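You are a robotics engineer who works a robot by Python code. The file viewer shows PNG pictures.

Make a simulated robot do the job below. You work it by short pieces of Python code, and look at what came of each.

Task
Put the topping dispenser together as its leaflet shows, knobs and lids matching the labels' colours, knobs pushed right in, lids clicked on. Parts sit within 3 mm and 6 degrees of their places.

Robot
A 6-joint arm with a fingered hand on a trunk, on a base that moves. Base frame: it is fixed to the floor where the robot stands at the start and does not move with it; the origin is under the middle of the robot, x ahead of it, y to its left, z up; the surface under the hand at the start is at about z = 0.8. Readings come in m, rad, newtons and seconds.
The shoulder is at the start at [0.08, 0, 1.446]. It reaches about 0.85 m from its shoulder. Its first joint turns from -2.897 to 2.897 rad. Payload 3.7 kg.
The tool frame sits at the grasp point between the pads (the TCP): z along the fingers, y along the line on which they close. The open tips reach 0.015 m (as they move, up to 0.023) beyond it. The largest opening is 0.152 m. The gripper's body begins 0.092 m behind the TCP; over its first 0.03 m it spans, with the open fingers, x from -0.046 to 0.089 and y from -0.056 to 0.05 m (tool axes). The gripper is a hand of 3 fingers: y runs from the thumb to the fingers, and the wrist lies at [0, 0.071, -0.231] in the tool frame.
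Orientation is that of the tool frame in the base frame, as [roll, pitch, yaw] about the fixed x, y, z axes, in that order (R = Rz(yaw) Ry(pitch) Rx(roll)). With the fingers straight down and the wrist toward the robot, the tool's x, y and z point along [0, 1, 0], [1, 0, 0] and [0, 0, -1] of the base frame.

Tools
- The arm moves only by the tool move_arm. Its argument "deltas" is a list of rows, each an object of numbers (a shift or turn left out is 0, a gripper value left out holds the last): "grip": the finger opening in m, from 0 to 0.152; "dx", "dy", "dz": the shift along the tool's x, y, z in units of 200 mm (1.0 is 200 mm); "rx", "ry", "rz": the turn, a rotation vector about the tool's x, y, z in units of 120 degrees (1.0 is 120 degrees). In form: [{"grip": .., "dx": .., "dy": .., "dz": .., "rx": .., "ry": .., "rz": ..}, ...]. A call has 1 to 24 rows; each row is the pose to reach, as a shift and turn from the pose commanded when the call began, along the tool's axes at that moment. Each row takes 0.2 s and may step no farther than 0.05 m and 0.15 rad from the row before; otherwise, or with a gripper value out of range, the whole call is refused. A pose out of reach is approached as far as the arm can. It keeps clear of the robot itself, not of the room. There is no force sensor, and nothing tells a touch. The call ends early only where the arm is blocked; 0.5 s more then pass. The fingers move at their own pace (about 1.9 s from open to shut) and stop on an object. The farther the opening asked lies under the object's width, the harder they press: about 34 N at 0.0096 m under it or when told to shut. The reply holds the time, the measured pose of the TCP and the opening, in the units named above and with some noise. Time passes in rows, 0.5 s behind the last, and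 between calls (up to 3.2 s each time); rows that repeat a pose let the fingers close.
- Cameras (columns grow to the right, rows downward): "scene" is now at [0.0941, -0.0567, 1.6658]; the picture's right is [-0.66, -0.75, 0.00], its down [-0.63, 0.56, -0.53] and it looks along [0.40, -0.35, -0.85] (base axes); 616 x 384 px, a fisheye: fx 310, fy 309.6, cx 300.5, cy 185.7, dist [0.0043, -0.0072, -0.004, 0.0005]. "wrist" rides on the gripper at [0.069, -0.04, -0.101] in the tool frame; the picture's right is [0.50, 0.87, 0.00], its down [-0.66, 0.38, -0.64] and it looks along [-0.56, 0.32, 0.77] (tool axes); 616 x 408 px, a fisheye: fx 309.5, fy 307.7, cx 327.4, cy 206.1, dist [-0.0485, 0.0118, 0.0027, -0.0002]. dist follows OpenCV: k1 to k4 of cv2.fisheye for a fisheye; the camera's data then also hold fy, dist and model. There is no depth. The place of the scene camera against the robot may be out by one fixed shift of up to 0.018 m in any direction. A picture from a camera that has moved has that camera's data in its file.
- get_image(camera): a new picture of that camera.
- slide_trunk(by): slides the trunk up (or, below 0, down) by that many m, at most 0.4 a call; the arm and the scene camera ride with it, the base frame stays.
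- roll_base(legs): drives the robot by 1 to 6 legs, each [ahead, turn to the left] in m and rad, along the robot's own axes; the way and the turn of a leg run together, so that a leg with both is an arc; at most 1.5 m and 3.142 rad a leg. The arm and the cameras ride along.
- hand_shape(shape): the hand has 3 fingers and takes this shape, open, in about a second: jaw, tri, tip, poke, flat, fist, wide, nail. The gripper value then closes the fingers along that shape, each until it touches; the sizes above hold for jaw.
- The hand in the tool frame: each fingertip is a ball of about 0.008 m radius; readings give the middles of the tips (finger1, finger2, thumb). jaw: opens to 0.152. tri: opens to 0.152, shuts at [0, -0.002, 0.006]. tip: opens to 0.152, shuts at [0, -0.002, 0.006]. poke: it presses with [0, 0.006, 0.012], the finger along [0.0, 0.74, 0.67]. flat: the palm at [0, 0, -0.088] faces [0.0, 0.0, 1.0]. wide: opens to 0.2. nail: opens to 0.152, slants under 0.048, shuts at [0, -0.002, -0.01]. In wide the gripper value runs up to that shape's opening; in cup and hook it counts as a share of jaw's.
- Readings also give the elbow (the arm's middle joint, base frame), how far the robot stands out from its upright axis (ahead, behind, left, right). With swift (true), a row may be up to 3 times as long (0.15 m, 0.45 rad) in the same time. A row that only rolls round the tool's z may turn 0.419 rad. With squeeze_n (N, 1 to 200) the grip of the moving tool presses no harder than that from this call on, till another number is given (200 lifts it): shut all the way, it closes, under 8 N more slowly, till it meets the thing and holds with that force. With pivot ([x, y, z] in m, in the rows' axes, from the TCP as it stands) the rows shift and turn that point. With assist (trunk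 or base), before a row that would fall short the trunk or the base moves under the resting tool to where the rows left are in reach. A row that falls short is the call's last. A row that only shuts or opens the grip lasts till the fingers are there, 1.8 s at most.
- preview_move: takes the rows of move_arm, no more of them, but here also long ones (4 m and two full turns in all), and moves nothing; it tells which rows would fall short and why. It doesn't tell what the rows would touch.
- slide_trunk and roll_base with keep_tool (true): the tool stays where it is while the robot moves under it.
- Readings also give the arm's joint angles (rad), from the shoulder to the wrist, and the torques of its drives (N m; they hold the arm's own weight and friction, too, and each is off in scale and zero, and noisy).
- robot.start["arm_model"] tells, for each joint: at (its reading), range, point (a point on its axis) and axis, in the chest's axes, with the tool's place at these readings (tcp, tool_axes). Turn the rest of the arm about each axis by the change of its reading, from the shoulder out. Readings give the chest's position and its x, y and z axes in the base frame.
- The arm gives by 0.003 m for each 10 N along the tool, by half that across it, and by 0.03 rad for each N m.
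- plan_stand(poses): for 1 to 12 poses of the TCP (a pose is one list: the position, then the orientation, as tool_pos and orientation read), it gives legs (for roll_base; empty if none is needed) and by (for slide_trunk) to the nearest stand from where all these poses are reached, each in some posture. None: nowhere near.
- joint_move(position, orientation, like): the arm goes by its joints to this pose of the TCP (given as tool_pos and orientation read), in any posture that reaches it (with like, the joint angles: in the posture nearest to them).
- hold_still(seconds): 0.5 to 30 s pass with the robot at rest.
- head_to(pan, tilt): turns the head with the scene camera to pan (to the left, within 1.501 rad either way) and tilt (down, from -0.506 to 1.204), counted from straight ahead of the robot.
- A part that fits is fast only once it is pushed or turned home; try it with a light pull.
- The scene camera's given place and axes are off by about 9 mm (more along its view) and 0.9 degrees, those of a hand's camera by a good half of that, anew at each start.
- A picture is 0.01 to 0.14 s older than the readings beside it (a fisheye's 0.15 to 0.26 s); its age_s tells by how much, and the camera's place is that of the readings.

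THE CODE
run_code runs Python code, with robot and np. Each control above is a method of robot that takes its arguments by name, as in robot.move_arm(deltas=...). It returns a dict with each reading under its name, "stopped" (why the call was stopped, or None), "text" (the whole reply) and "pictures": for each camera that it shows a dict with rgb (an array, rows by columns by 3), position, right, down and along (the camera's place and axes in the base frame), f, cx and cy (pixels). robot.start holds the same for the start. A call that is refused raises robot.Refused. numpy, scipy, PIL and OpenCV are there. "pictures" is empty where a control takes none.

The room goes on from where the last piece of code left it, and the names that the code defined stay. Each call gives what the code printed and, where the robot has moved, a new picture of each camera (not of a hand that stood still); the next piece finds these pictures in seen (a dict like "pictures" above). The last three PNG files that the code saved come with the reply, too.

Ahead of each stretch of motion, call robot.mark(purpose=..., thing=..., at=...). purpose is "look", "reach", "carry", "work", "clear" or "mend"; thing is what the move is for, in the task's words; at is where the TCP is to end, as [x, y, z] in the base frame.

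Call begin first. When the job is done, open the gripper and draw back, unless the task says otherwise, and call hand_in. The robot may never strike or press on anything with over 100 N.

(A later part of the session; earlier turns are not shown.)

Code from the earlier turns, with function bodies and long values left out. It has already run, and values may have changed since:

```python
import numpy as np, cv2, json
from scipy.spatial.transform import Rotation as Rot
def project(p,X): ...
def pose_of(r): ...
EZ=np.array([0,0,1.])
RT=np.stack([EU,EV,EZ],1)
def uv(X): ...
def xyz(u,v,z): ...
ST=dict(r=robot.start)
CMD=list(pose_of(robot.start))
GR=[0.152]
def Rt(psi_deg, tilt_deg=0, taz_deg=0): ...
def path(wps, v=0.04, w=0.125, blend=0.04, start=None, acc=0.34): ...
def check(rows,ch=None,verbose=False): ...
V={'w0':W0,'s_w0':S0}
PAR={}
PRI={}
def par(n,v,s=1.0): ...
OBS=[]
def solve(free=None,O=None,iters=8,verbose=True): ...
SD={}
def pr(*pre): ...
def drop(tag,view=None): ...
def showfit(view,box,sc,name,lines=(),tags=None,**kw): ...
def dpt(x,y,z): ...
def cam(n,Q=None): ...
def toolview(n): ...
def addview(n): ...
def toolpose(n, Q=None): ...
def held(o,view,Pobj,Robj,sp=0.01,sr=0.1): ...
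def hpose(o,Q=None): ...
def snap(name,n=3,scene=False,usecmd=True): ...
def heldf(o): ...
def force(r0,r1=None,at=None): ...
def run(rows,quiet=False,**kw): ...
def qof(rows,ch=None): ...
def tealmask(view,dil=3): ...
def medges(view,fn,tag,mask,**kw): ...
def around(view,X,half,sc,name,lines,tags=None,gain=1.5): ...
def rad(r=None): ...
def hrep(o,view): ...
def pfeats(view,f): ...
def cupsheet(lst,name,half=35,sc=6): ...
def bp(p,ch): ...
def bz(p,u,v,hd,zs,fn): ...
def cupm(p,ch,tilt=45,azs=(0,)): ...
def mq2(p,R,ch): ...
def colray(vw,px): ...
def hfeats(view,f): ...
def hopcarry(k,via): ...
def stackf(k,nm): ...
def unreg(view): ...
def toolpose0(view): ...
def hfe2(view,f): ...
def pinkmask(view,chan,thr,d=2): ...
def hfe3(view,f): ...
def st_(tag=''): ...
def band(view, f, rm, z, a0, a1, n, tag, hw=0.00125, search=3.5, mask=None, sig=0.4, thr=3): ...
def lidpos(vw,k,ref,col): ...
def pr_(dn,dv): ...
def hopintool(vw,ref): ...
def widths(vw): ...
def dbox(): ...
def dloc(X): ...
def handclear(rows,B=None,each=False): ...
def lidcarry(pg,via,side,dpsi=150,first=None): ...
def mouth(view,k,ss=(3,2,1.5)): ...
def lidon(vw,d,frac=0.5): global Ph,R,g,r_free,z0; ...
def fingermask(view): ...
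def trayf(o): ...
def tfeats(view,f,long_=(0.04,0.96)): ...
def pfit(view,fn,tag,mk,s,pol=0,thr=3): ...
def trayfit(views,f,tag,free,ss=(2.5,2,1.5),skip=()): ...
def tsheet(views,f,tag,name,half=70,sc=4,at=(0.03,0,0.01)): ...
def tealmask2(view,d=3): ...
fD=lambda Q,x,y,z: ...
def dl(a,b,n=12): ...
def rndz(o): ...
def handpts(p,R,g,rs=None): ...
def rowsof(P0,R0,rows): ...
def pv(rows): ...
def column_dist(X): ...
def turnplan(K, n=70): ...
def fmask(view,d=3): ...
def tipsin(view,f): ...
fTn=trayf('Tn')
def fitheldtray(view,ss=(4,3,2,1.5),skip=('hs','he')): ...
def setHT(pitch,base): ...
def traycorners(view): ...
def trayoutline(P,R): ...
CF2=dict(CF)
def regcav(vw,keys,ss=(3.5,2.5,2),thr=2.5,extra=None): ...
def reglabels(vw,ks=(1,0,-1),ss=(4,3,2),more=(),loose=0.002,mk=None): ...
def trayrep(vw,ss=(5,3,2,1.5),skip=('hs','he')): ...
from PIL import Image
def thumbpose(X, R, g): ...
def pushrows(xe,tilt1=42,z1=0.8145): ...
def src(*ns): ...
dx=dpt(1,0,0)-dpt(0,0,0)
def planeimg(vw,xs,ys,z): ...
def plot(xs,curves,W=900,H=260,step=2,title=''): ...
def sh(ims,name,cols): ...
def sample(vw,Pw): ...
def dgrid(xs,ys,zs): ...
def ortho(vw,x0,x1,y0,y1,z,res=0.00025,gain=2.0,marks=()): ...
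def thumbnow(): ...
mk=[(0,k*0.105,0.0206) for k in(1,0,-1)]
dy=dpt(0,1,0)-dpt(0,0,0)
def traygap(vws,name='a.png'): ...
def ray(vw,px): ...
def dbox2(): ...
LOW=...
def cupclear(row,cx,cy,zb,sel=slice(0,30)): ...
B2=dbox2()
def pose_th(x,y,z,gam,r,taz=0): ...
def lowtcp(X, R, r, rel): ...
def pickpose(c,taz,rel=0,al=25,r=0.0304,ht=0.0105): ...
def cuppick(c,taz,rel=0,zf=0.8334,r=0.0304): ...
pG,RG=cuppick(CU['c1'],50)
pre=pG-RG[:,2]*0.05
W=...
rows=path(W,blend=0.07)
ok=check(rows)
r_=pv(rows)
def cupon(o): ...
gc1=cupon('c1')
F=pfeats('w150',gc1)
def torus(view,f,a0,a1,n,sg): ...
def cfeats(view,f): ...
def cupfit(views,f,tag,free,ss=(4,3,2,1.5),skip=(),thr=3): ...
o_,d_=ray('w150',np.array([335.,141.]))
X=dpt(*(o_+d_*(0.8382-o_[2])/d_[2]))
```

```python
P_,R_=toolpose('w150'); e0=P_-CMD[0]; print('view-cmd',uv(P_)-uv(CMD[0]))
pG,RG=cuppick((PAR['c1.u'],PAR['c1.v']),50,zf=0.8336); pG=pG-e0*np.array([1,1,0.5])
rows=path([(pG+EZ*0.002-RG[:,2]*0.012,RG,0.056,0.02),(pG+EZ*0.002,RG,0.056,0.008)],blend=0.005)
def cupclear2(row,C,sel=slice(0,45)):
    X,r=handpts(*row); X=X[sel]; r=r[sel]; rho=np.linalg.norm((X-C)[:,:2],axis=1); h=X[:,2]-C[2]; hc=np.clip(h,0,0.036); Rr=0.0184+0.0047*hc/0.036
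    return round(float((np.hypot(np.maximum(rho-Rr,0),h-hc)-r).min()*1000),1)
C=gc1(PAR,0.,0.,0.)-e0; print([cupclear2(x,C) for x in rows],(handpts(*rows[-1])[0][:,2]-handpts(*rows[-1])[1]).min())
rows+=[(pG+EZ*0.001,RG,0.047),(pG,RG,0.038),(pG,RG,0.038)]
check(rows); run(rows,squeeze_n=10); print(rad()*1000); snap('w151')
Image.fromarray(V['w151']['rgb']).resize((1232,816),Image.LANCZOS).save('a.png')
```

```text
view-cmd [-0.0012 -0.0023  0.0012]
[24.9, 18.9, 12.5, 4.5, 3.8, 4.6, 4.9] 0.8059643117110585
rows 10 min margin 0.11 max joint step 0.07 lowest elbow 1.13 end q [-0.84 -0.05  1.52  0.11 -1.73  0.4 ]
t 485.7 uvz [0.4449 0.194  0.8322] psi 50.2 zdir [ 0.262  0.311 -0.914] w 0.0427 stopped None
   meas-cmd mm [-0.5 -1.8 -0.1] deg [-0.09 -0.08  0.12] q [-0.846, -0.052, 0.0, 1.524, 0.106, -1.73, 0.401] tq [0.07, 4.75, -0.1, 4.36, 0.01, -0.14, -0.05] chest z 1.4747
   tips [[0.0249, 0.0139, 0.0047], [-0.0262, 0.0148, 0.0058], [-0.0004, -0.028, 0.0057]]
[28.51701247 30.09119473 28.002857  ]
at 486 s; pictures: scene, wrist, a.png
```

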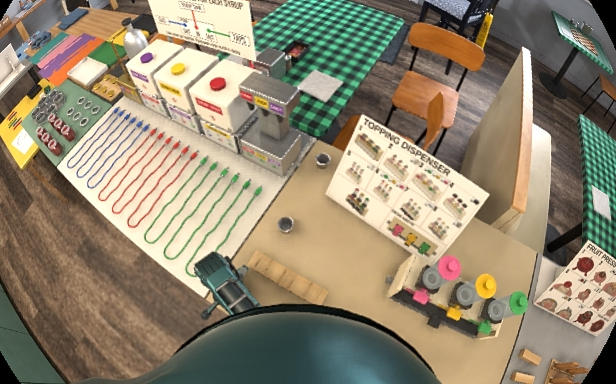

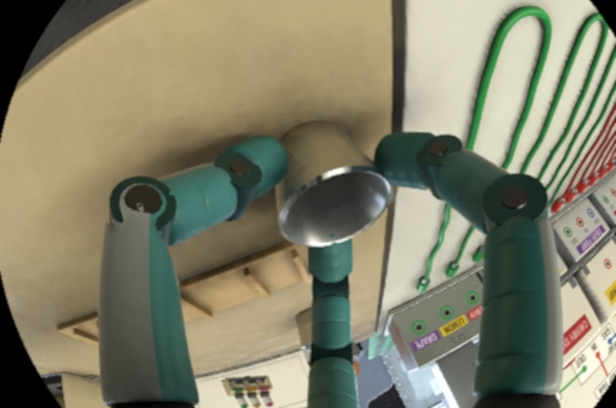

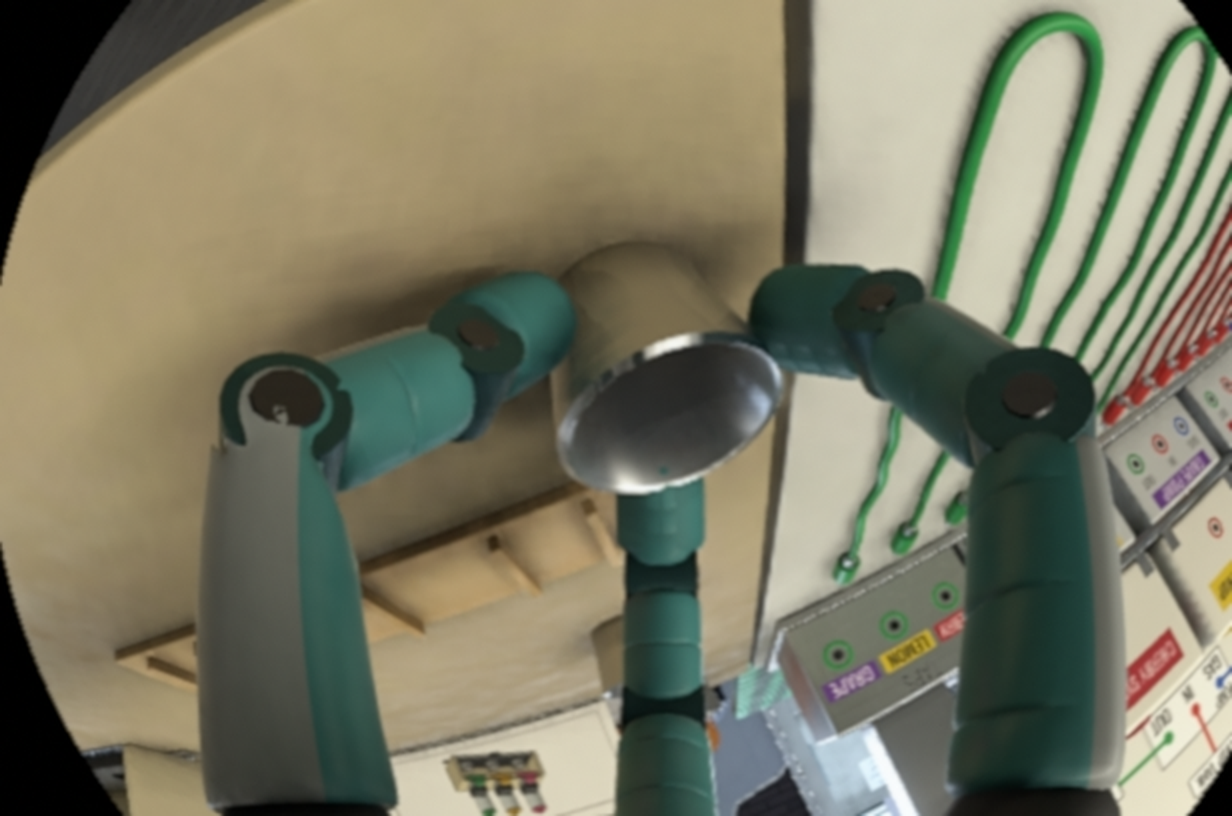

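```python
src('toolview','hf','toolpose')
PAR['Cp.h']=0.0357
addview('w151')
held('HU','w151',gc1(PAR,0.,0.,0.),RT,sp=0.004,sr=(0.06,0.06,1e-5)); toolview('w151')
fU=heldf('HU')
cupfit(['t_w151'],fU,'Hu',lambda n:n.startswith('HU.'),ss=(5,3,2,1.5)); hrep('HU','w151')
around('t_w151',fU(PAR,0.,0.,0.02),75,6,'a.png',list(cfeats('t_w151',fU).values()),tags=['Hu'],gain=1.0);
t_,Rh=hpose('HU'); print('tips in cup frame',np.round((np.array(ST['r']['fingertips'])-t_)@Rh*1000,1))
```

```text
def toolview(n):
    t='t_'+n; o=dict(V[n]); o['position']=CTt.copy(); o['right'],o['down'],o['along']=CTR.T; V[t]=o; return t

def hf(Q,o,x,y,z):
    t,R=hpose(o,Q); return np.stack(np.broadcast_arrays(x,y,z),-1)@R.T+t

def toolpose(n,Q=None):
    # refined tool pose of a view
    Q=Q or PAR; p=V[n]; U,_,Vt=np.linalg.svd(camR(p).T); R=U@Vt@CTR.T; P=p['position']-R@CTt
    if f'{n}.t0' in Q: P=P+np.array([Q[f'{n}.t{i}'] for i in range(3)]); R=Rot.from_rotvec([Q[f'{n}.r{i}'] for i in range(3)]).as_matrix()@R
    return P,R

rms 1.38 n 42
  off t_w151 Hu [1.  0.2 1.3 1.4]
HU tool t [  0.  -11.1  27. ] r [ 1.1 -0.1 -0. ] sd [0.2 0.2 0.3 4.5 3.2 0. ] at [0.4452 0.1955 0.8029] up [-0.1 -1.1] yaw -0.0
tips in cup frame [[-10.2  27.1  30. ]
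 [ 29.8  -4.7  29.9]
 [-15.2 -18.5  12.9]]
at 486 s; pictures: a.png
```

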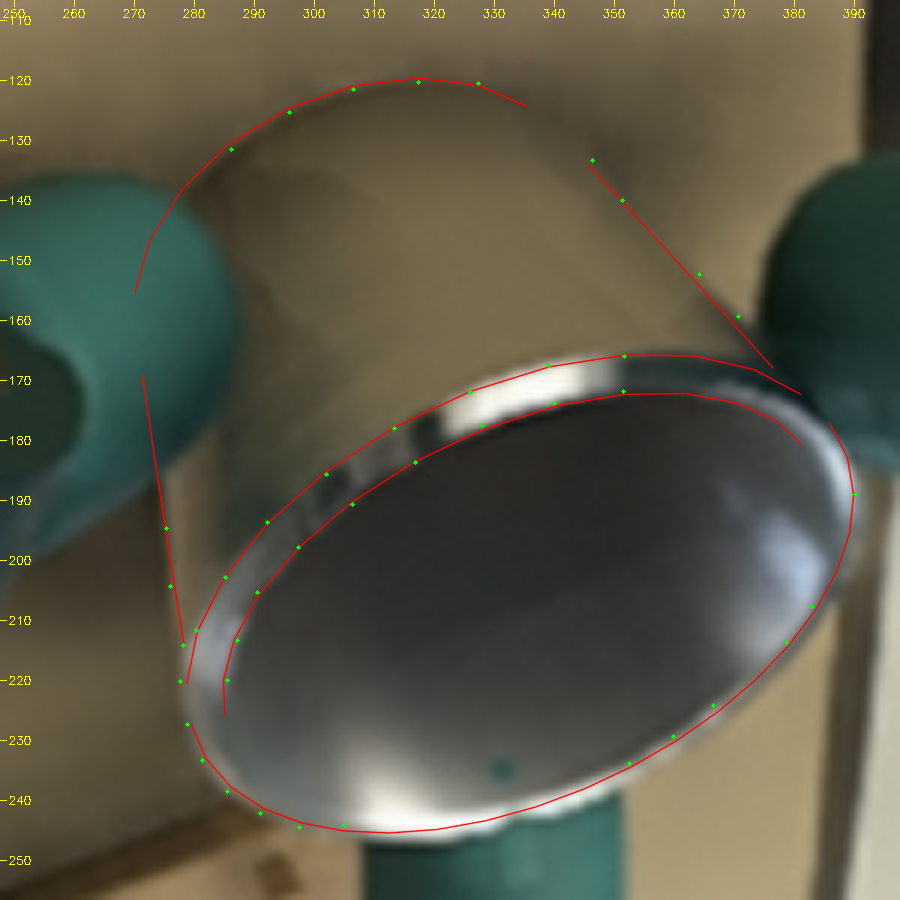

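```python
DA=np.degrees(PAR['D.a'])
def cuppts(p,R,o='HU'):
    t_,Rh=hpose(o); a=np.radians(np.arange(0,360,5)); c=np.c_[np.cos(a),np.sin(a)]
    B_=np.c_[0.0186*c,0*a]; T_=np.c_[0.0233*c,0*a+0.0365]; return p+(t_+B_@Rh.T)@R.T,p+(t_+T_@Rh.T)@R.T
def setpose(x,y,z,gam,taz,rel=0,o='HU'):
    R=Rt(rel+taz+DA,gam,taz+DA); Bc,_=cuppts(np.zeros(3),R,o); E=Bc[Bc[:,2].argmin()]; return dpt(x,y,z)-E,R
def cupup(R,o='HU'): return np.degrees(np.arccos((R@hpose(o)[1])[2,2]))
for gam in(48,51,54):
  for taz in(0,8,15):
    out=[]
    for y in(0.080,0.085,0.09,0.095):
        p,R=setpose(-0.0355,y,0.8155,gam,taz); a=handclear([(p,R,0.043)],B2)[0]; b=handclear([(p,R,0.054)],B2)[0]
        out.append('y%.0f: %s %.0f'%(y*1000,a,b[0]))
    print(gam,taz,'lean %.0f'%cupup(R),' '.join(out),'low',handclear([(p,R,0.043)],LOW)[0][0],handclear([(p,R,0.054)],LOW)[0][0])
```

```text
48 0 lean 25 y80: (-3.4, 7, 2) -5 y85: (-3.4, 7, 2) -5 y90: (-3.4, 22, 2) -5 y95: (-3.4, 7, 2) -5 low 3.5 4.6
48 8 lean 25 y80: (-7.4, 22, 2) -9 y85: (-7.4, 22, 2) -9 y90: (-7.4, 22, 2) -9 y95: (-7.4, 22, 2) -9 low 3.4 4.5
48 15 lean 25 y80: (-10.5, 23, 2) -10 y85: (-10.5, 23, 2) -10 y90: (-10.5, 23, 2) -10 y95: (-10.5, 23, 2) -10 low 3.2 4.1
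51 0 lean 28 y80: (0.4, 7, 2) -1 y85: (0.4, 7, 2) -1 y90: (0.4, 7, 2) -1 y95: (0.4, 7, 2) -2 low 3.4 4.6
51 8 lean 28 y80: (-5.1, 22, 2) -7 y85: (-5.1, 22, 2) -7 y90: (-5.1, 22, 2) -7 y95: (-5.1, 22, 2) -7 low 3.3 4.4
51 15 lean 28 y80: (-8.6, 23, 2) -10 y85: (-8.6, 23, 2) -10 y90: (-8.6, 23, 2) -10 y95: (-8.6, 23, 2) -10 low 3.0 4.1
54 0 lean 31 y80: (3.5, 21, 2) 2 y85: (3.5, 21, 2) 2 y90: (3.5, 6, 2) 2 y95: (2.6, 9, 0) 1 low 3.3 4.1
54 8 lean 31 y80: (-1.5, 22, 2) -3 y85: (-1.5, 22, 2) -3 y90: (-1.5, 22, 2) -3 y95: (-1.5, 22, 2) -3 low 3.2 4.1
54 15 lean 31 y80: (-5.8, 22, 2) -8 y85: (-5.8, 22, 2) -8 y90: (-5.8, 22, 2) -8 y95: (-5.8, 22, 2) -8 low 2.9 4.0
at 486 s; pictures: none, as the robot has not moved
```

```python
XT=-0.0385; ZT=0.8155
def edgepose(d,y,gam,taz=0,rel=0,o='HU',up=0):
    R=Rt(rel+taz+DA,gam,taz+DA); b=np.radians(cupup(R,o))
    return setpose(XT-d*np.cos(b),y,ZT-max(d,0)*np.sin(b)+up,gam,taz,rel,o)
for gam in(42,45,48,51,54,57):
    out=[]
    for d in(-0.003,0,0.003,0.006,0.009):
        p,R=edgepose(d,0.09,gam); b=np.radians(cupup(R)); m=(18.6-d*1000 if d>0 else 18.6)*np.cos(b)-14.5*np.sin(b)
        a=handclear([(p,R,0.043)],B2)[0]
        out.append('d%.0f: %.1f(%d,%d) open %.1f low %.1f com %.1f'%(d*1000,*a,handclear([(p,R,0.054)],B2)[0][0],handclear([(p,R,0.054)],LOW)[0][0],m))
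    print(gam,'lean %.0f'%np.degrees(b),' | '.join(out))
X,r=handpts(*pose_of(ST['r']),0.0427)
P_,R_=toolpose('w151'); X,r=handpts(P_,R_,0.0427,rad())
C_=cam('w151'); im=cv2.resize(V['w151']['rgb'],None,fx=2,fy=2,interpolation=cv2.INTER_CUBIC)
for x,rr in zip(X[:45],r[:45]):
    d=x-C_['position']; e1=np.cross(d,[0,0,1]); e1/=np.linalg.norm(e1); e2=np.cross(d,e1); e2/=np.linalg.norm(e2); a=np.radians(np.arange(0,360,10))
    q=project(C_,x+rr*(np.cos(a)[:,None]*e1+np.sin(a)[:,None]*e2)); cv2.polylines(im,[((q+.5)*2-.5).astype(np.int32)],True,(255,0,0),1)
Image.fromarray(im).save('a.png')
```

```text
42 lean 19 d-3: -8.6(23,2) open -9.2 low 4.9 com 12.9 | d0: -7.1(7,2) open -9.0 low 7.5 com 12.9 | d3: -4.7(7,2) open -6.5 low 7.5 com 10.1 | d6: -1.8(7,2) open -3.6 low 6.8 com 7.2 | d9: 1.1(7,2) open -0.6 low 5.8 com 4.4
45 lean 22 d-3: -6.6(22,2) open -8.4 low 4.9 com 11.8 | d0: -4.4(22,2) open -5.9 low 6.9 com 11.8 | d3: -1.4(22,2) open -2.9 low 6.7 com 9.1 | d6: 1.6(7,2) open 0.1 low 5.8 com 6.3 | d9: 4.6(7,2) open 3.1 low 4.6 com 3.5
48 lean 25 d-3: -3.2(7,2) open -4.5 low 4.9 com 10.8 | d0: -0.7(22,2) open -1.9 low 6.2 com 10.8 | d3: 2.3(22,2) open 1.0 low 5.9 com 8.0 | d6: 5.3(7,2) open 3.9 low 4.7 com 5.3 | d9: 7.8(9,0) open 5.7 low 3.4 com 2.6
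51 lean 28 d-3: 0.7(7,2) open -0.7 low 4.9 com 9.6 | d0: 2.9(6,2) open 0.9 low 5.4 com 9.6 | d3: 5.8(6,2) open 3.8 low 5.0 com 7.0 | d6: 8.6(6,2) open 6.7 low 3.6 com 4.3 | d9: 10.4(9,0) open 8.6 low 2.2 com 1.7
54 lean 31 d-3: 3.8(21,2) open 1.9 low 4.2 com 8.5 | d0: 5.7(6,2) open 3.8 low 4.7 com 8.5 | d3: 8.7(6,2) open 6.8 low 4.1 com 5.9 | d6: 11.7(9,0) open 9.5 low 2.5 com 3.4 | d9: 13.4(8,0) open 11.0 low 1.0 com 0.8
57 lean 34 d-3: 6.9(6,2) open 5.0 low 3.4 com 7.3 | d0: 8.9(21,2) open 7.1 low 4.0 com 7.3 | d3: 11.9(6,2) open 10.1 low 3.1 com 4.9 | d6: 14.3(8,0) open 12.0 low 1.5 com 2.4 | d9: 15.8(8,0) open 13.3 low -0.2 com -0.1
at 486 s; pictures: a.png
```

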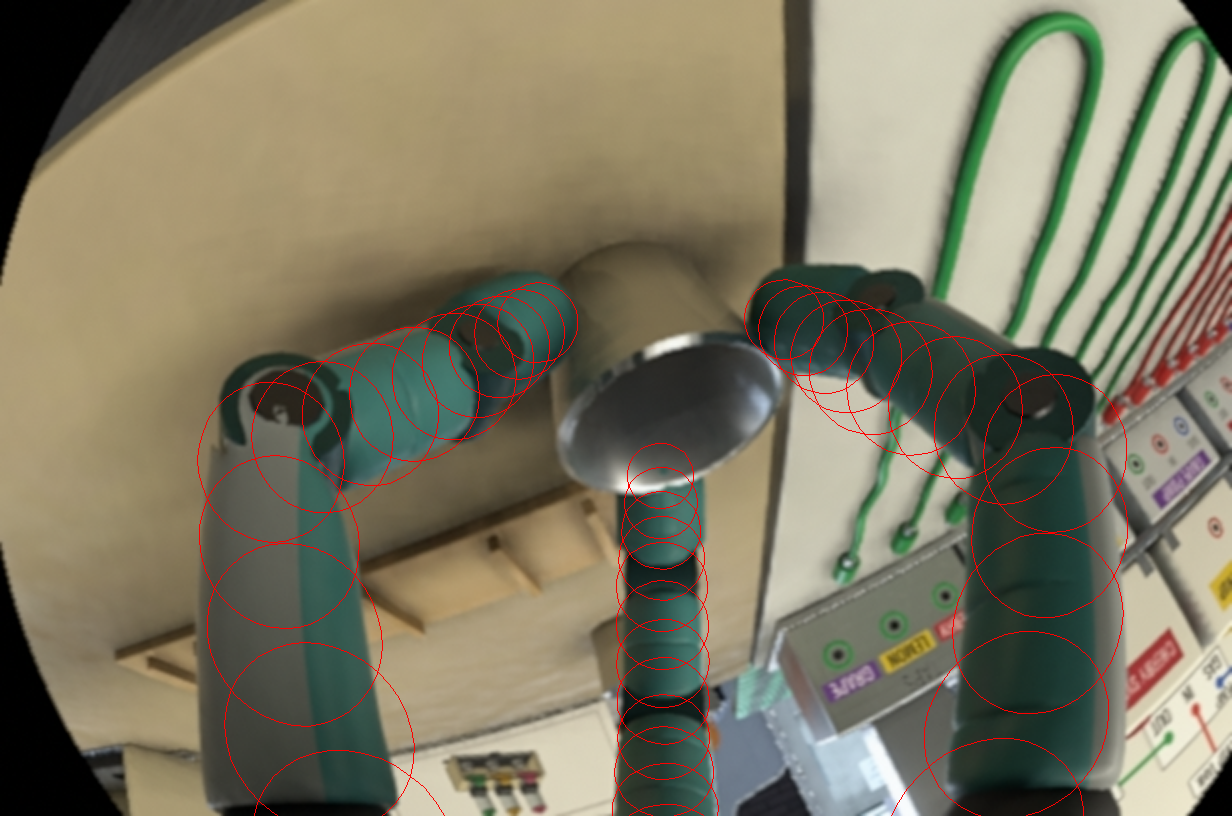

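```python
pS,RS=edgepose(0.002,0.093,53); print(uv(pS),handclear([(pS,RS,0.043)],B2),handclear([(pS,RS,0.054)],B2))
offv=xyz(-0.0015,0.003,-0.0007)-xyz(0,0,0)   # command minus registered, as seen at the tray
pP=pS+offv-dx*0.016+EZ*0.008
g=GR[0]
W=[(CMD[0]+EZ*0.045,CMD[1],g,0.02),(xyz(0.56,0.125,0.905),Rt(42,30,42),g,0.045),(xyz(0.645,-0.05,0.905),Rt(18,33,18),g,0.045),(xyz(0.575,-0.17,0.90),Rt(3,40,3),g,0.045),(pP-dx*0.03+EZ*0.012+dy*0.015,Rt(DA,51,DA),g,0.035),(pP,RS,g,0.015)]
rows=path(W,blend=[0.03,0.07,0.06,0.05,0.025]); ok=check(rows); r_=pv(rows); print(handclear(rows,B2),handclear(rows[8:],LOW),qof(rows)[:,1].min())
def cupbox(rows,B,o='HU'):
    out=[]
    for p,R,g in rows:
        Y=dloc(np.vstack(cuppts(p,R,o))); out.append(round(float(np.linalg.norm(np.maximum(np.maximum(B[None,:,0::2]-Y[:,None],Y[:,None]-B[None,:,1::2]),0),axis=2).min()*1000),1))
    return out
print(cupbox(rows,np.vstack([B2,LOW])))
assert ok and 'every row' in r_['text'] and handclear(rows,B2)[0][0]>12
robot.mark(purpose='carry',thing='steel cup',at=(pS+offv).tolist())
run(rows); print(rad()*1000); snap('w152')
Image.fromarray(V['w152']['rgb']).resize((1232,816),Image.LANCZOS).save('a.png')
```

```text
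[ 0.6438 -0.291   0.8488] ((6.1, 9, 0), 0) ((4.4, 9, 0), 0)
rows 21 min margin 0.09 max joint step 0.24 lowest elbow 1.13 end q [ 1.38 -0.13  1.53  0.19 -1.27 -0.99]
preview: every row is in reach
fingertips at the last pose, as now bent (base frame): [[0.533, -0.44, 0.864], [0.519, -0.489, 0.864], [0.503, -0.457, 0.831]]
((16.7, 7, 0), 20) ((18.6, 30, 3), 12) -0.385442080284352
[1.9, 11.4, 27.7, 47.9, 56.4, 63.7, 68.1, 69.6, 69.5, 69.2, 68.4, 66.7, 64.7, 43.6, 24.0, 16.6, 27.0, 25.0, 21.0, 16.5, 14.9]
t 490.4 uvz [ 0.628  -0.2898  0.856 ] psi -0.4 zdir [ 0.799 -0.009 -0.601] w 0.0422 stopped None
   meas-cmd mm [ 1.7 -1.9 -0.1] deg [-0.11 -0.03 -0.09] q [1.377, -0.129, 0.0, 1.522, 0.19, -1.262, -0.988] tq [0.61, 3.59, -0.13, 4.51, 0.31, 0.17, -0.02] chest z 1.4747
   tips [[0.0249, 0.0141, 0.0063], [-0.0262, 0.0148, 0.0058], [-0.0004, -0.028, 0.0057]]
[28.61503102 30.09119473 28.002857  ]
at 490 s; pictures: scene, wrist, a.png
```

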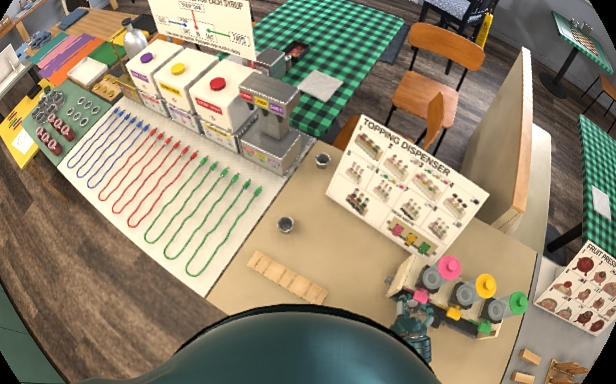

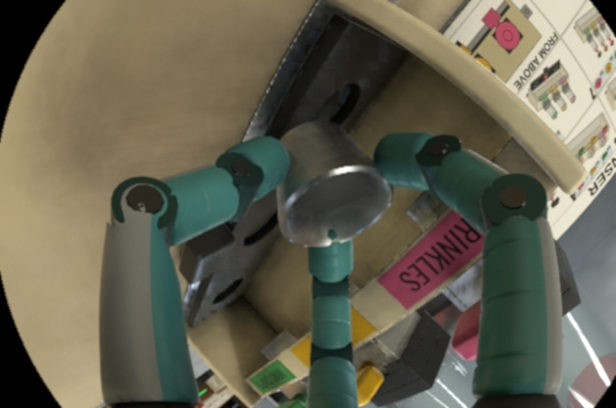

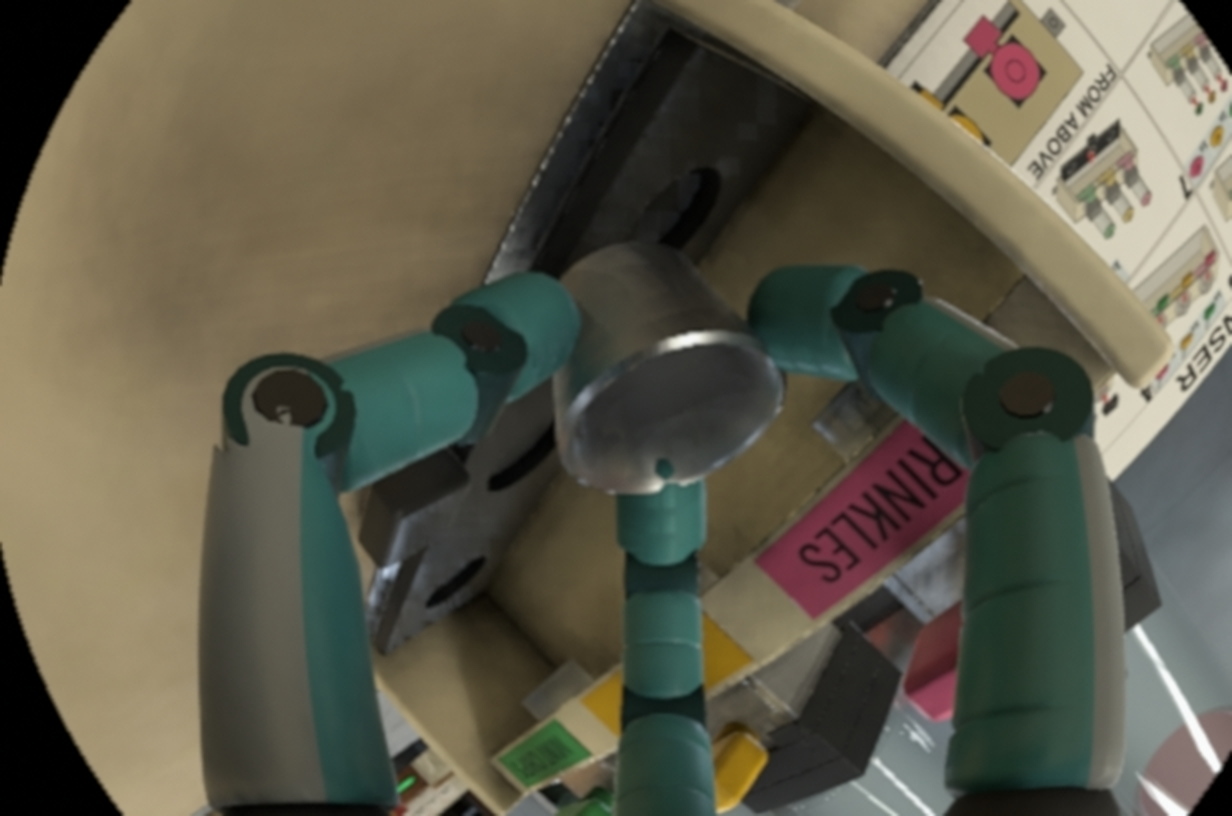

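```python
def cupmask(vw,o='HU',dil=9):
    P_,R_=toolpose(vw); q=project(cam(vw),np.vstack(cuppts(P_,R_,o))); m=np.zeros((408,616),np.uint8); cv2.fillConvexPoly(m,cv2.convexHull(q.astype(np.int32)),1); return cv2.dilate(m,np.ones((dil,dil),np.uint8))>0
vw='w152'; addview(vw); toolview(vw)
cupfit(['t_'+vw],fU,'Hu',lambda n:n.startswith('HU.'),ss=(3,2,1.5)); 
reglabels(vw,loose=0.002,more=('lin',)); hrep('HU',vw)
print('camera',dloc(cam(vw)['position'])*1000)
showfit(vw,(160,0,616,408),2.6,'a.png',list(CF2.values())+list(tfeats(vw,fTn).values()),tags=['Dm'],sharp=0.4,gain=1.6) if False else None
im=showfit(vw,(160,0,616,408),2,None,list(CF2.values())+list(tfeats(vw,fTn).values()),tags=['Dm'],sharp=0.4,gain=1.6); Image.fromarray(im).save('a.png')
Image.fromarray(ortho(vw,-0.07,0.05,0.06,0.18,0.8155,res=0.000125,gain=3,marks=mk)).save('b.png')
showfit(vw,(300,0,420,70),10,'c.png',[],tags=[],sharp=0.5,gain=3);
```

```text
rms 1.2 n 44
  off t_w152 Hu [ 0.6  0.1 -1.6]
rms 0.75 n 80
w152.t0=2.5(0.2)  w152.t1=-3.3(0.2)  w152.t2=1.5(0.1)
HU tool t [ -0.7 -10.6  27.6] r [ 1.  -0.7  0. ] sd [0.2 0.2 0.3 4.4 3.1 0. ] at [ 0.6464 -0.2915  0.8322] up [-28.9   0.3] yaw -54.6
camera [-153.65001693  160.49182061  883.38049756]
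at 490 s; pictures: a.png, b.png, c.png
```

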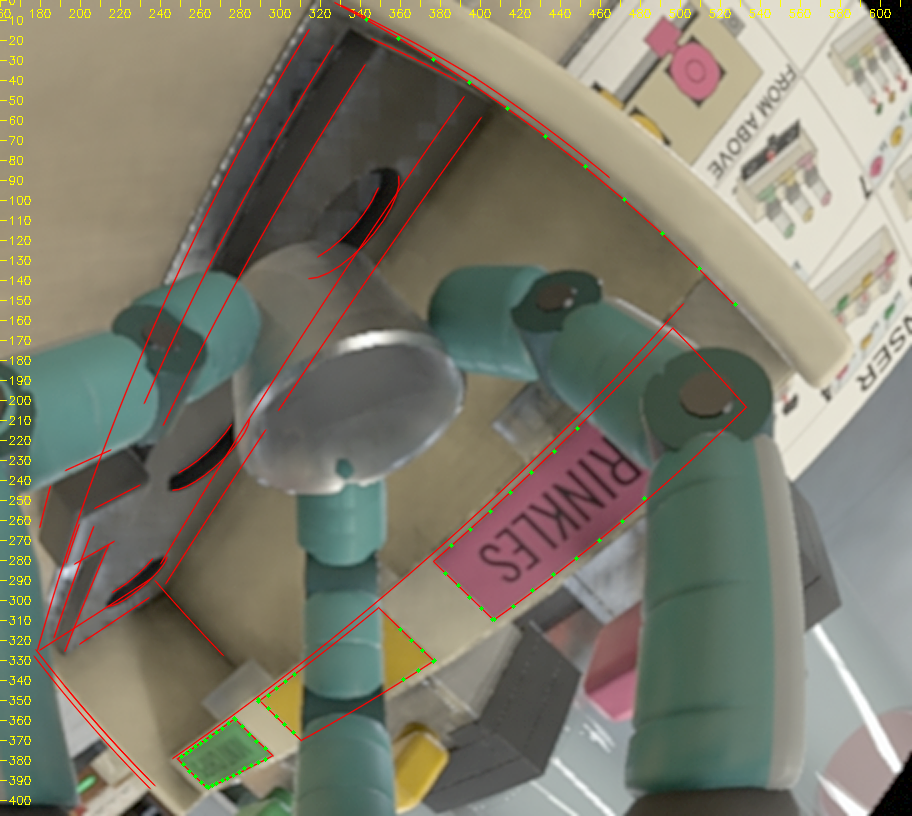

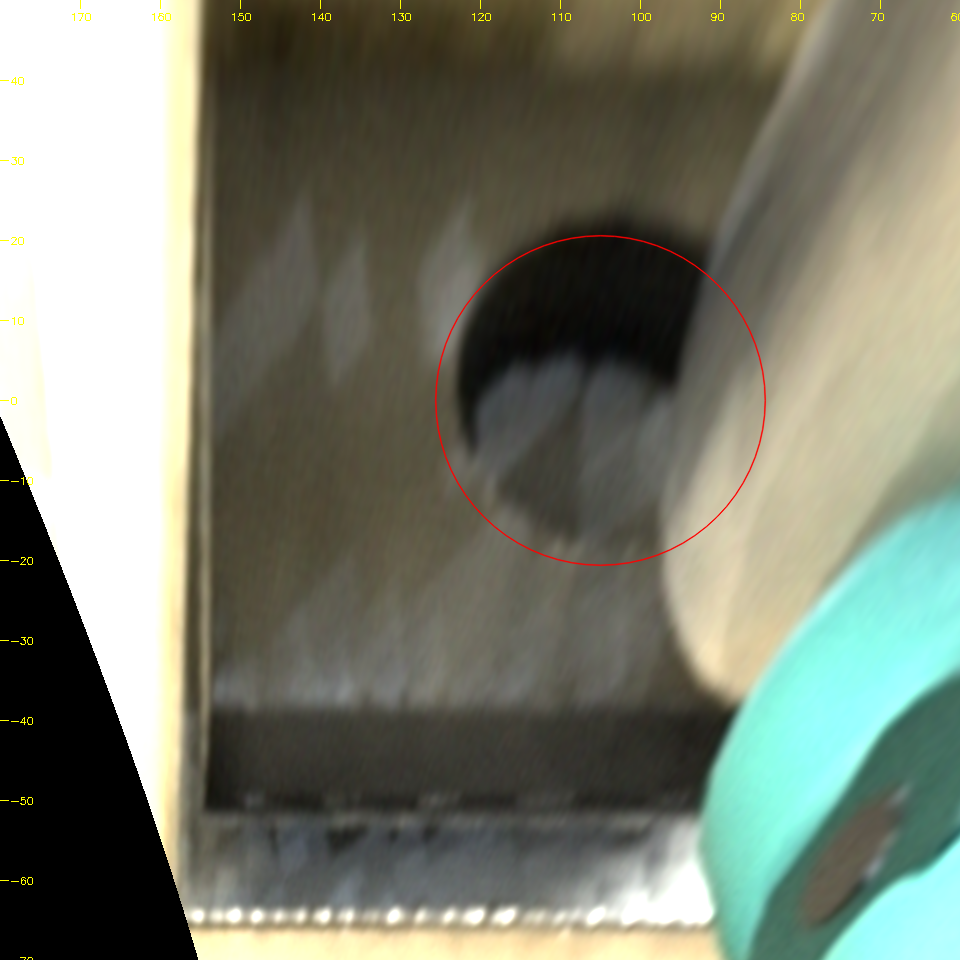

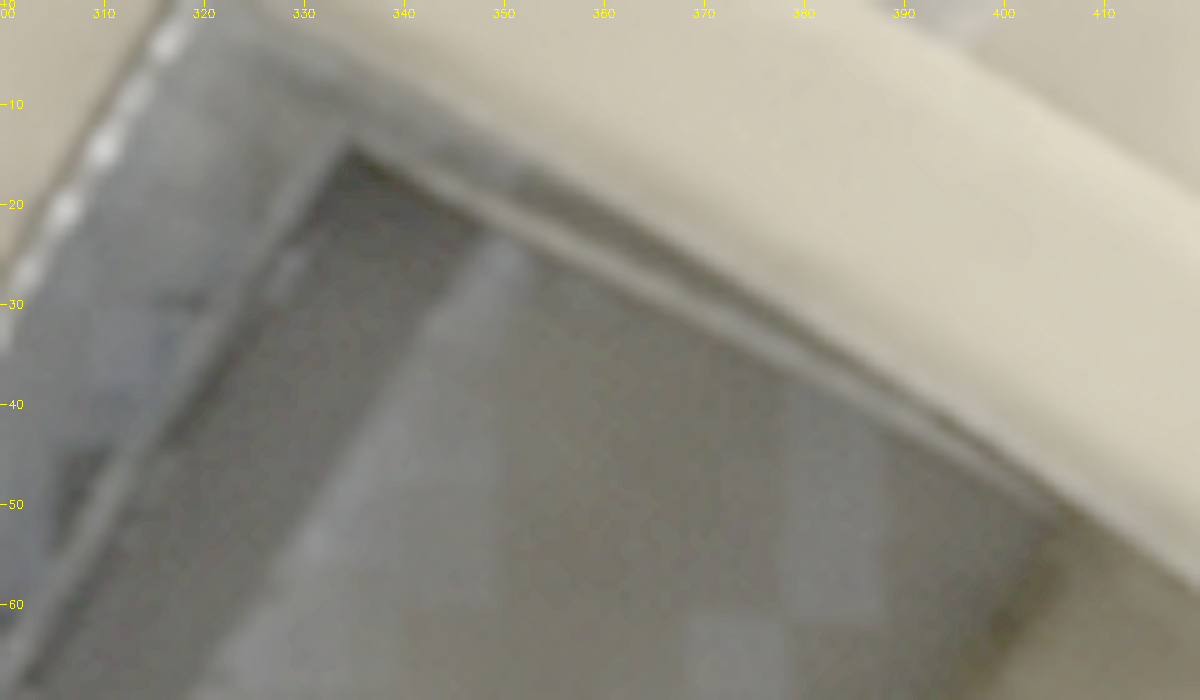

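```python
P_,R_=toolpose('w152'); off=CMD[0]-P_; print('cmd-registered',dloc(CMD[0])*1000-dloc(P_)*1000, np.degrees(Rot.from_matrix(R_@CMD[1].T).as_rotvec())@RT)
pS,RS=edgepose(0.002,0.092,53); print(dloc(pS)*1000,dloc(P_)*1000,handclear([(pS,RS,0.043)],B2),handclear([(pS,RS,0.054)],B2),handclear([(pS,RS,0.054)],LOW))
rowsR=path([(pS+EZ*0.005-dx*0.001,RS,GR[0],0.008),(pS,RS,GR[0],0.003)],blend=0.002,start=(P_,CMD[1],GR[0]))
print(handclear(rowsR,B2,each=True),cupbox(rowsR,LOW))
rows=[(p+off,R,g) for p,R,g in rowsR]
r0=ST['r']; run(rows); force(r0); print(rad()*1000)
vw='w153'; snap(vw); addview(vw); toolview(vw)
cupfit(['t_'+vw],fU,'Hu',lambda n:n.startswith('HU.'),ss=(3,2,1.5)); reglabels(vw,loose=0.002,more=('lin',)); hrep('HU',vw)
P_,R_=toolpose(vw); Bc,_=cuppts(P_,R_); Y=dloc(Bc); print('E',Y[Y[:,2].argmin()]*1000,'hand',handclear([(P_,R_,0.043)],B2),dloc(P_)*1000)
Image.fromarray(V[vw]['rgb']).resize((1232,816),Image.LANCZOS).save('a.png')
```

```text
cmd-registered [-4.51889904  2.6168783  -1.13297005] [-0.18623396 -0.04801852 -0.08815612]
[-39.78053481  92.64431503 848.94676796] [-52.00936593  93.32575103 857.27575624] ((6.8, 9, 0), 0) ((5.1, 9, 0), 0) ((5.0, 30, 3), 0)
[(12.6, 4, 2), (9.9, 4, 2), (6.7, 6, 2), (7.2, 6, 2), (7.7, 9, 0), (7.7, 9, 0)] [12.4, 9.4, 4.7, 1.9, 0.5, 0.2]
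t 492.1 uvz [ 0.6392 -0.2898  0.8481] psi -0.4 zdir [ 0.799 -0.009 -0.601] w 0.0421 stopped None
   meas-cmd mm [ 0.7 -1.2  0.3] deg [-0.11 -0.03 -0.09] q [1.346, -0.103, 0.0, 1.464, 0.188, -1.225, -0.962] tq [0.11, 3.91, -0.5, 4.72, 0.3, 0.27, -0.04] chest z 1.4747
   tips [[0.0249, 0.0141, 0.0063], [-0.0262, 0.0148, 0.0058], [-0.0004, -0.028, 0.0057]]
force by the hand (u,v,z) N [ 0.8 -0.1 -0.4]
[28.61503102 30.09119473 28.002857  ]
rms 1.24 n 46
  off t_w153 Hu [ 0.3 -0.2 -1.5]
rms 0.55 n 77
w153.t0=1.9(0.2)  w153.t1=-2.9(0.1)  w153.t2=1.4(0.1)
HU tool t [ -0.9 -10.5  27.9] r [ 0.9 -0.8  0. ] sd [0.2 0.2 0.3 4.  3.2 0. ] at [ 0.6568 -0.2924  0.8242] up [-28.8   0.4] yaw -54.6
E [-42.07174587  91.75398035 814.88406288] hand ((8.1, 9, 0), 0) [-41.90162655  92.77536497 849.40586213]
at 492 s; pictures: scene, wrist, a.png
```

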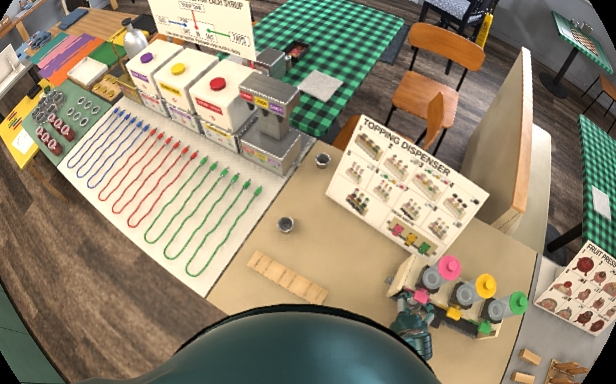

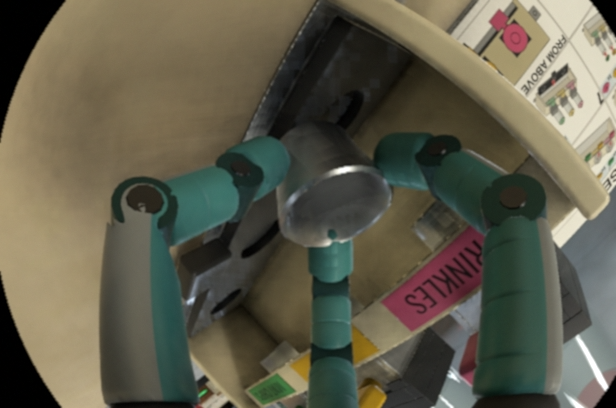

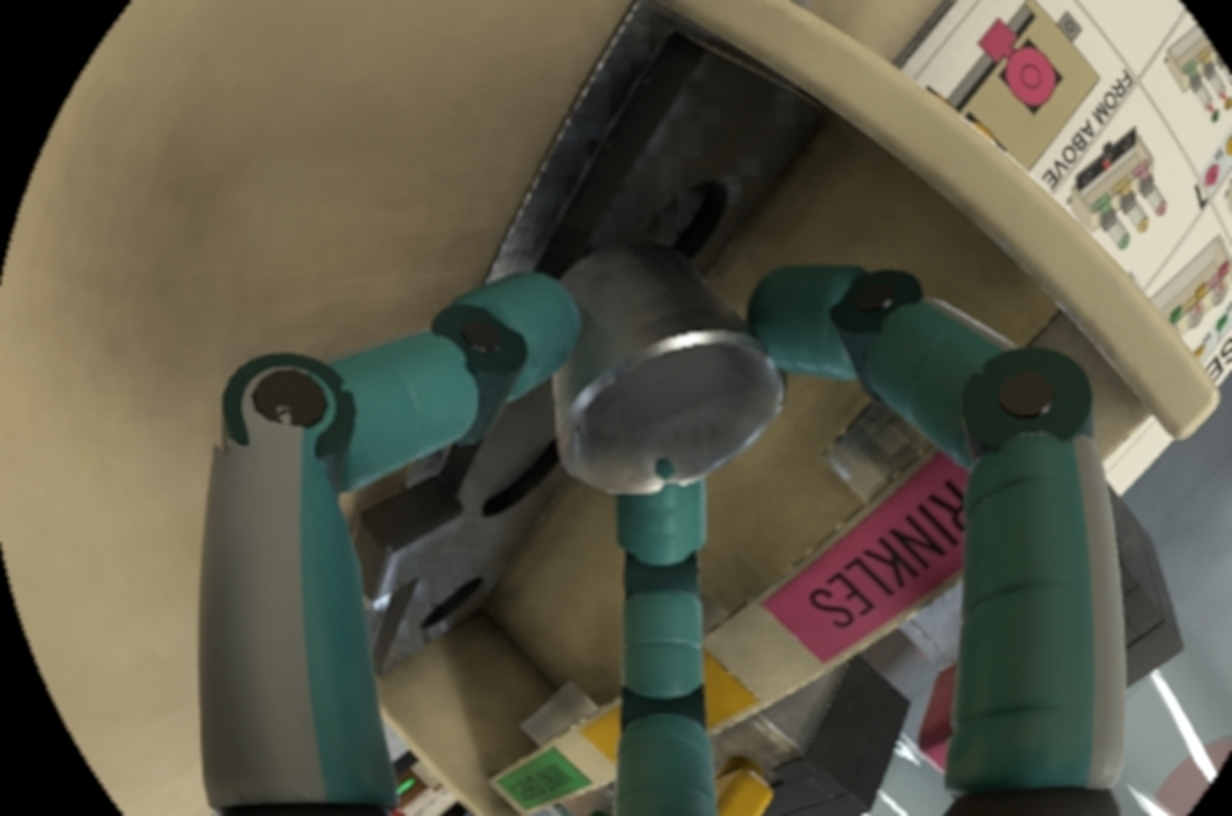

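```python
p1=CMD[0]+dx*0.0018-EZ*0.0005
rows=[(p1,CMD[1],GR[0]),(p1,CMD[1],0.044),(p1,CMD[1],0.048),(p1,CMD[1],0.052),(p1+EZ*0.0005,CMD[1],0.057)]
run(rows); print(rad()*1000)
vw='w154'; snap(vw); addview(vw); reglabels(vw,loose=0.002,more=('lin',))
Image.fromarray(V[vw]['rgb']).resize((1232,816),Image.LANCZOS).save('a.png')
```

```text
t 494.0 uvz [ 0.6396 -0.2884  0.8468] psi -0.4 zdir [ 0.799 -0.009 -0.601] w 0.0573 stopped None
   meas-cmd mm [-0.7  0.3 -1. ] deg [-0.11 -0.03 -0.09] q [1.342, -0.101, 0.0, 1.459, 0.188, -1.22, -0.958] tq [0.18, 4.15, -0.3, 4.12, 0.27, 0.25, -0.02] chest z 1.4747
   tips [[0.0308, 0.0172, 0.006], [-0.0312, 0.018, 0.0062], [0.0001, -0.0374, 0.0063]]
[35.2771881  36.01999445 37.40013369]
rms 0.63 n 78
w154.t0=1.7(0.2)  w154.t1=-3.4(0.1)  w154.t2=1.3(0.1)
at 494 s; pictures: scene, wrist, a.png
```

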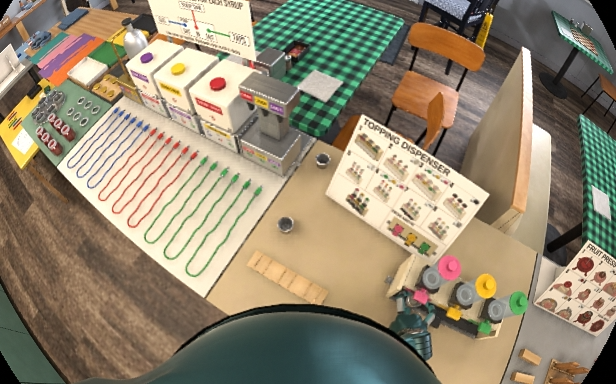

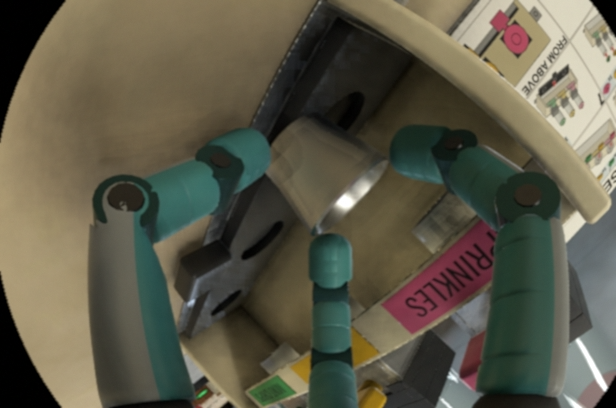

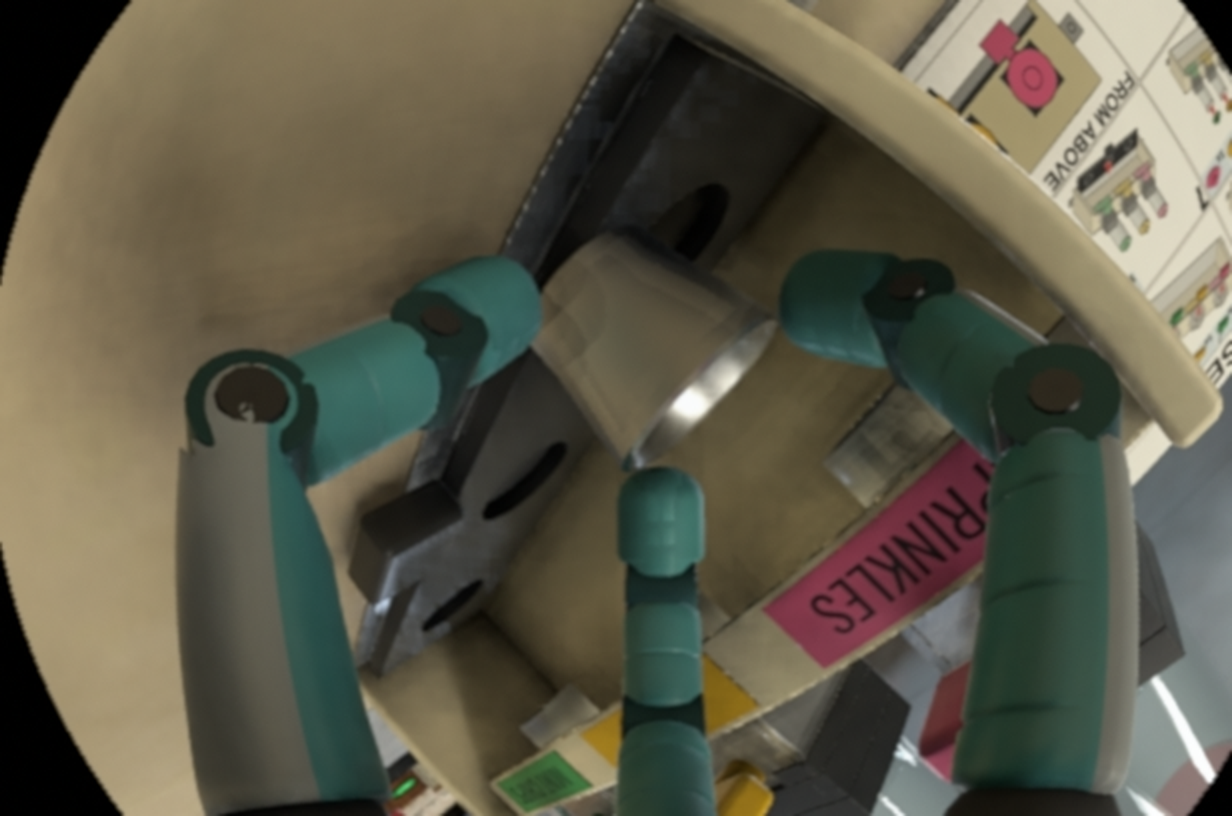

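```python
def cupd(o,x,y,z,sz=0.0007,sa=0.01,sp=0.004):
    for n_,v_,s_ in (('x',x,sp),('y',y,sp),('z',z,sz),('a',0.,sa),('b',0.,sa)): PAR[f'{o}.{n_}']=v_; PRI[f'{o}.{n_}']=(v_,s_)
    O=dpt(0,0,0); A=np.stack([dpt(*e)-O for e in np.eye(3)],1)
    def f(Q,x,y,z):
        Rr=Rot.from_rotvec([Q[o+'.a'],Q[o+'.b'],0]).as_matrix()
        return (np.stack(np.broadcast_arrays(x,y,z),-1)@Rr.T+[Q[o+'.x'],Q[o+'.y'],Q[o+'.z']])@A.T+O
    return f
def cuprep(vws,o,f,ss=(6,4,2,1.5),name='a.png',skip=(),half=70):
    cupfit(vws,f,o,lambda n:n.startswith(o+'.'),ss=ss,skip=skip)
    print(o,'xyz',np.round([PAR[f'{o}.{c}']*1000 for c in 'xyz'],1),'lean toward +x %.1f, +y %.1f'%(np.degrees(PAR[o+'.b']),-np.degrees(PAR[o+'.a'])),'sd',np.round([SD.get(f'{o}.{c}',0)*1000 for c in 'xyzab'],1))
    vw=vws[-1]; sh([around(vw,f(PAR,0.,0.,0.018),half,5,None,list(cfeats(vw,f).values()),tags=[o],gain=1.5),around(vw,f(PAR,0.,0.,0.018),half,5,None,[],tags=[],gain=2)],name,2)
f1=cupd('U1',-0.024,0.092,0.8155); cuprep(['w154'],'U1',f1)
```

```text
rms 1.28 n 39
  off w154 U1 [-0.4  0.5 -0.6  1.6]
U1 xyz [-30.2  93.4 816.7] lean toward +x 0.5, +y -0.2 sd [0.2 0.2 0.1 3.6 3.3]
at 494 s; pictures: a.png
```

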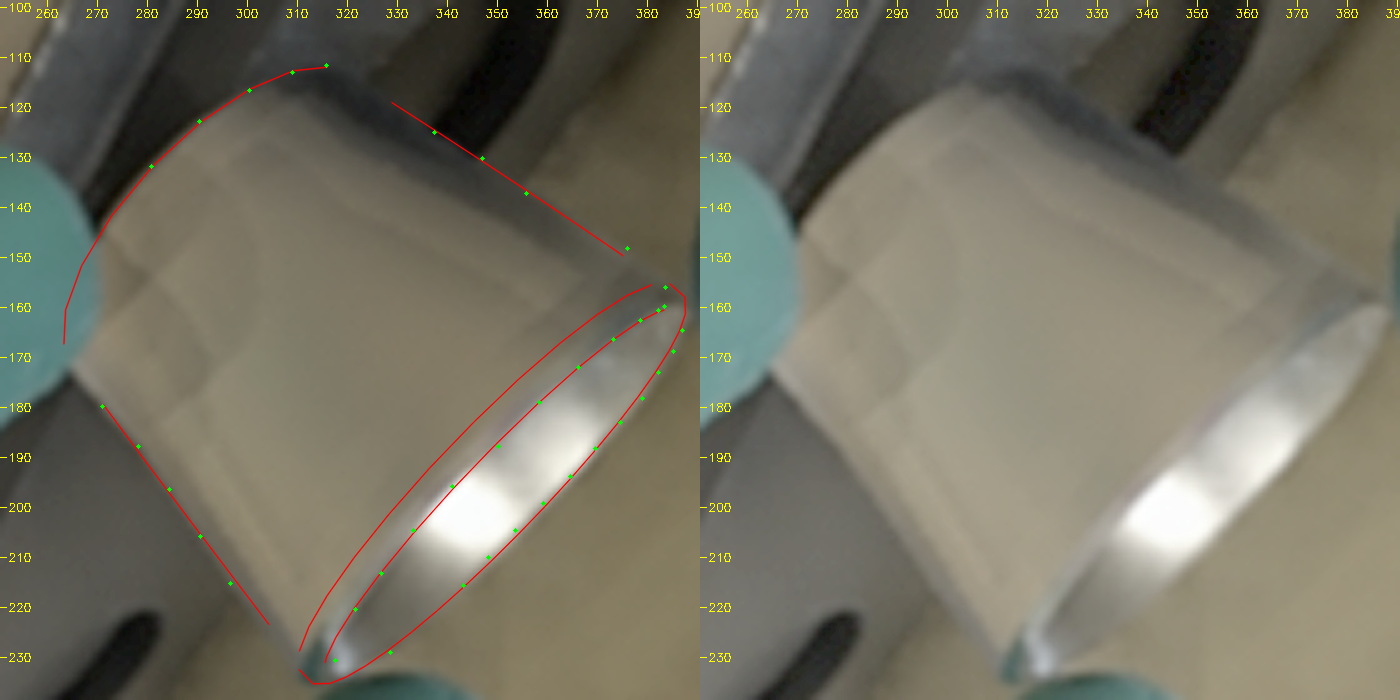

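```python
for k_,v_ in (('Cp.r',0.0188),('Cp.R',0.0233),('Cp.h',0.0364),('Cq.R',0.02255),('Cq.H',0.0363)): PAR[k_]=v_
f1=cupd('U1',-0.0275,0.092,0.8155); cuprep(['w154'],'U1',f1,ss=(3,2,1.5),name='a.png')
def pushpose(C,az,back,gam,zM,rel=0,taz=None):
    taz=az if taz is None else taz
    R=Rt(rel+taz+DA,gam,taz+DA); e=np.array([np.cos(np.radians(az)),np.sin(np.radians(az))]); M=dpt(*(np.array(C[:2])-e*back),zM)
    a=np.radians({0:90,120:210}[rel]); return M-R@np.array([0.00425*np.cos(a),0.00425*np.sin(a),0.006]),R
C0=np.array([PAR['U1.x'],PAR['U1.y']]); T1=np.array([0.0015,0.1026]); az=np.degrees(np.arctan2(*(T1-C0)[::-1])); print(C0,az)
for gam in(52,56,60):
    for zM in(0.8365,0.838):
        a=(*pushpose(C0,az,0.034,gam,zM),0.0); b=(*pushpose(T1,az,0.026,gam,zM),0.0)
        print(gam,zM,handclear([a,b],B2,each=True),handclear([a,b],LOW,each=True),cupclear(a,*C0,0.8155,slice(0,45)))
P_,R_=toolpose('w154'); print(dloc(P_)*1000,dloc(a[0])*1000)
```

```text
rms 1.27 n 39
  off w154 U1 [-0.6  0.4 -0.8  1.4]
U1 xyz [-28.1  92.2 815.8] lean toward +x 0.5, +y -0.2 sd [0.2 0.2 0.1 3.6 3.2]
[-0.02812971  0.09221817] 19.309733790450867
52 0.8365 [(30.4, 24, 2), (1.5, 24, 2)] [(12.3, 39, 3), (3.0, 30, 0)] 5.1677492804579375
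52 0.838 [(30.0, 24, 2), (0.0, 24, 2)] [(13.8, 39, 3), (4.5, 30, 0)] 4.9663207090293735
56 0.8365 [(33.8, 24, 2), (4.2, 24, 2)] [(7.3, 39, 3), (2.2, 31, 0)] 5.16774928045793
56 0.838 [(33.4, 24, 2), (2.8, 24, 2)] [(8.8, 39, 3), (3.7, 31, 0)] 4.966320709029366
60 0.8365 [(37.2, 24, 2), (7.4, 24, 2)] [(2.4, 39, 3), (1.2, 31, 0)] 5.167749280458041
60 0.838 [(36.7, 24, 2), (6.0, 24, 2)] [(3.9, 39, 3), (2.7, 31, 0)] 4.966320709029477
[-40.90500625  93.11741717 848.35453478] [-67.12633547  78.55430984 837.31939203]
at 494 s; pictures: a.png
```

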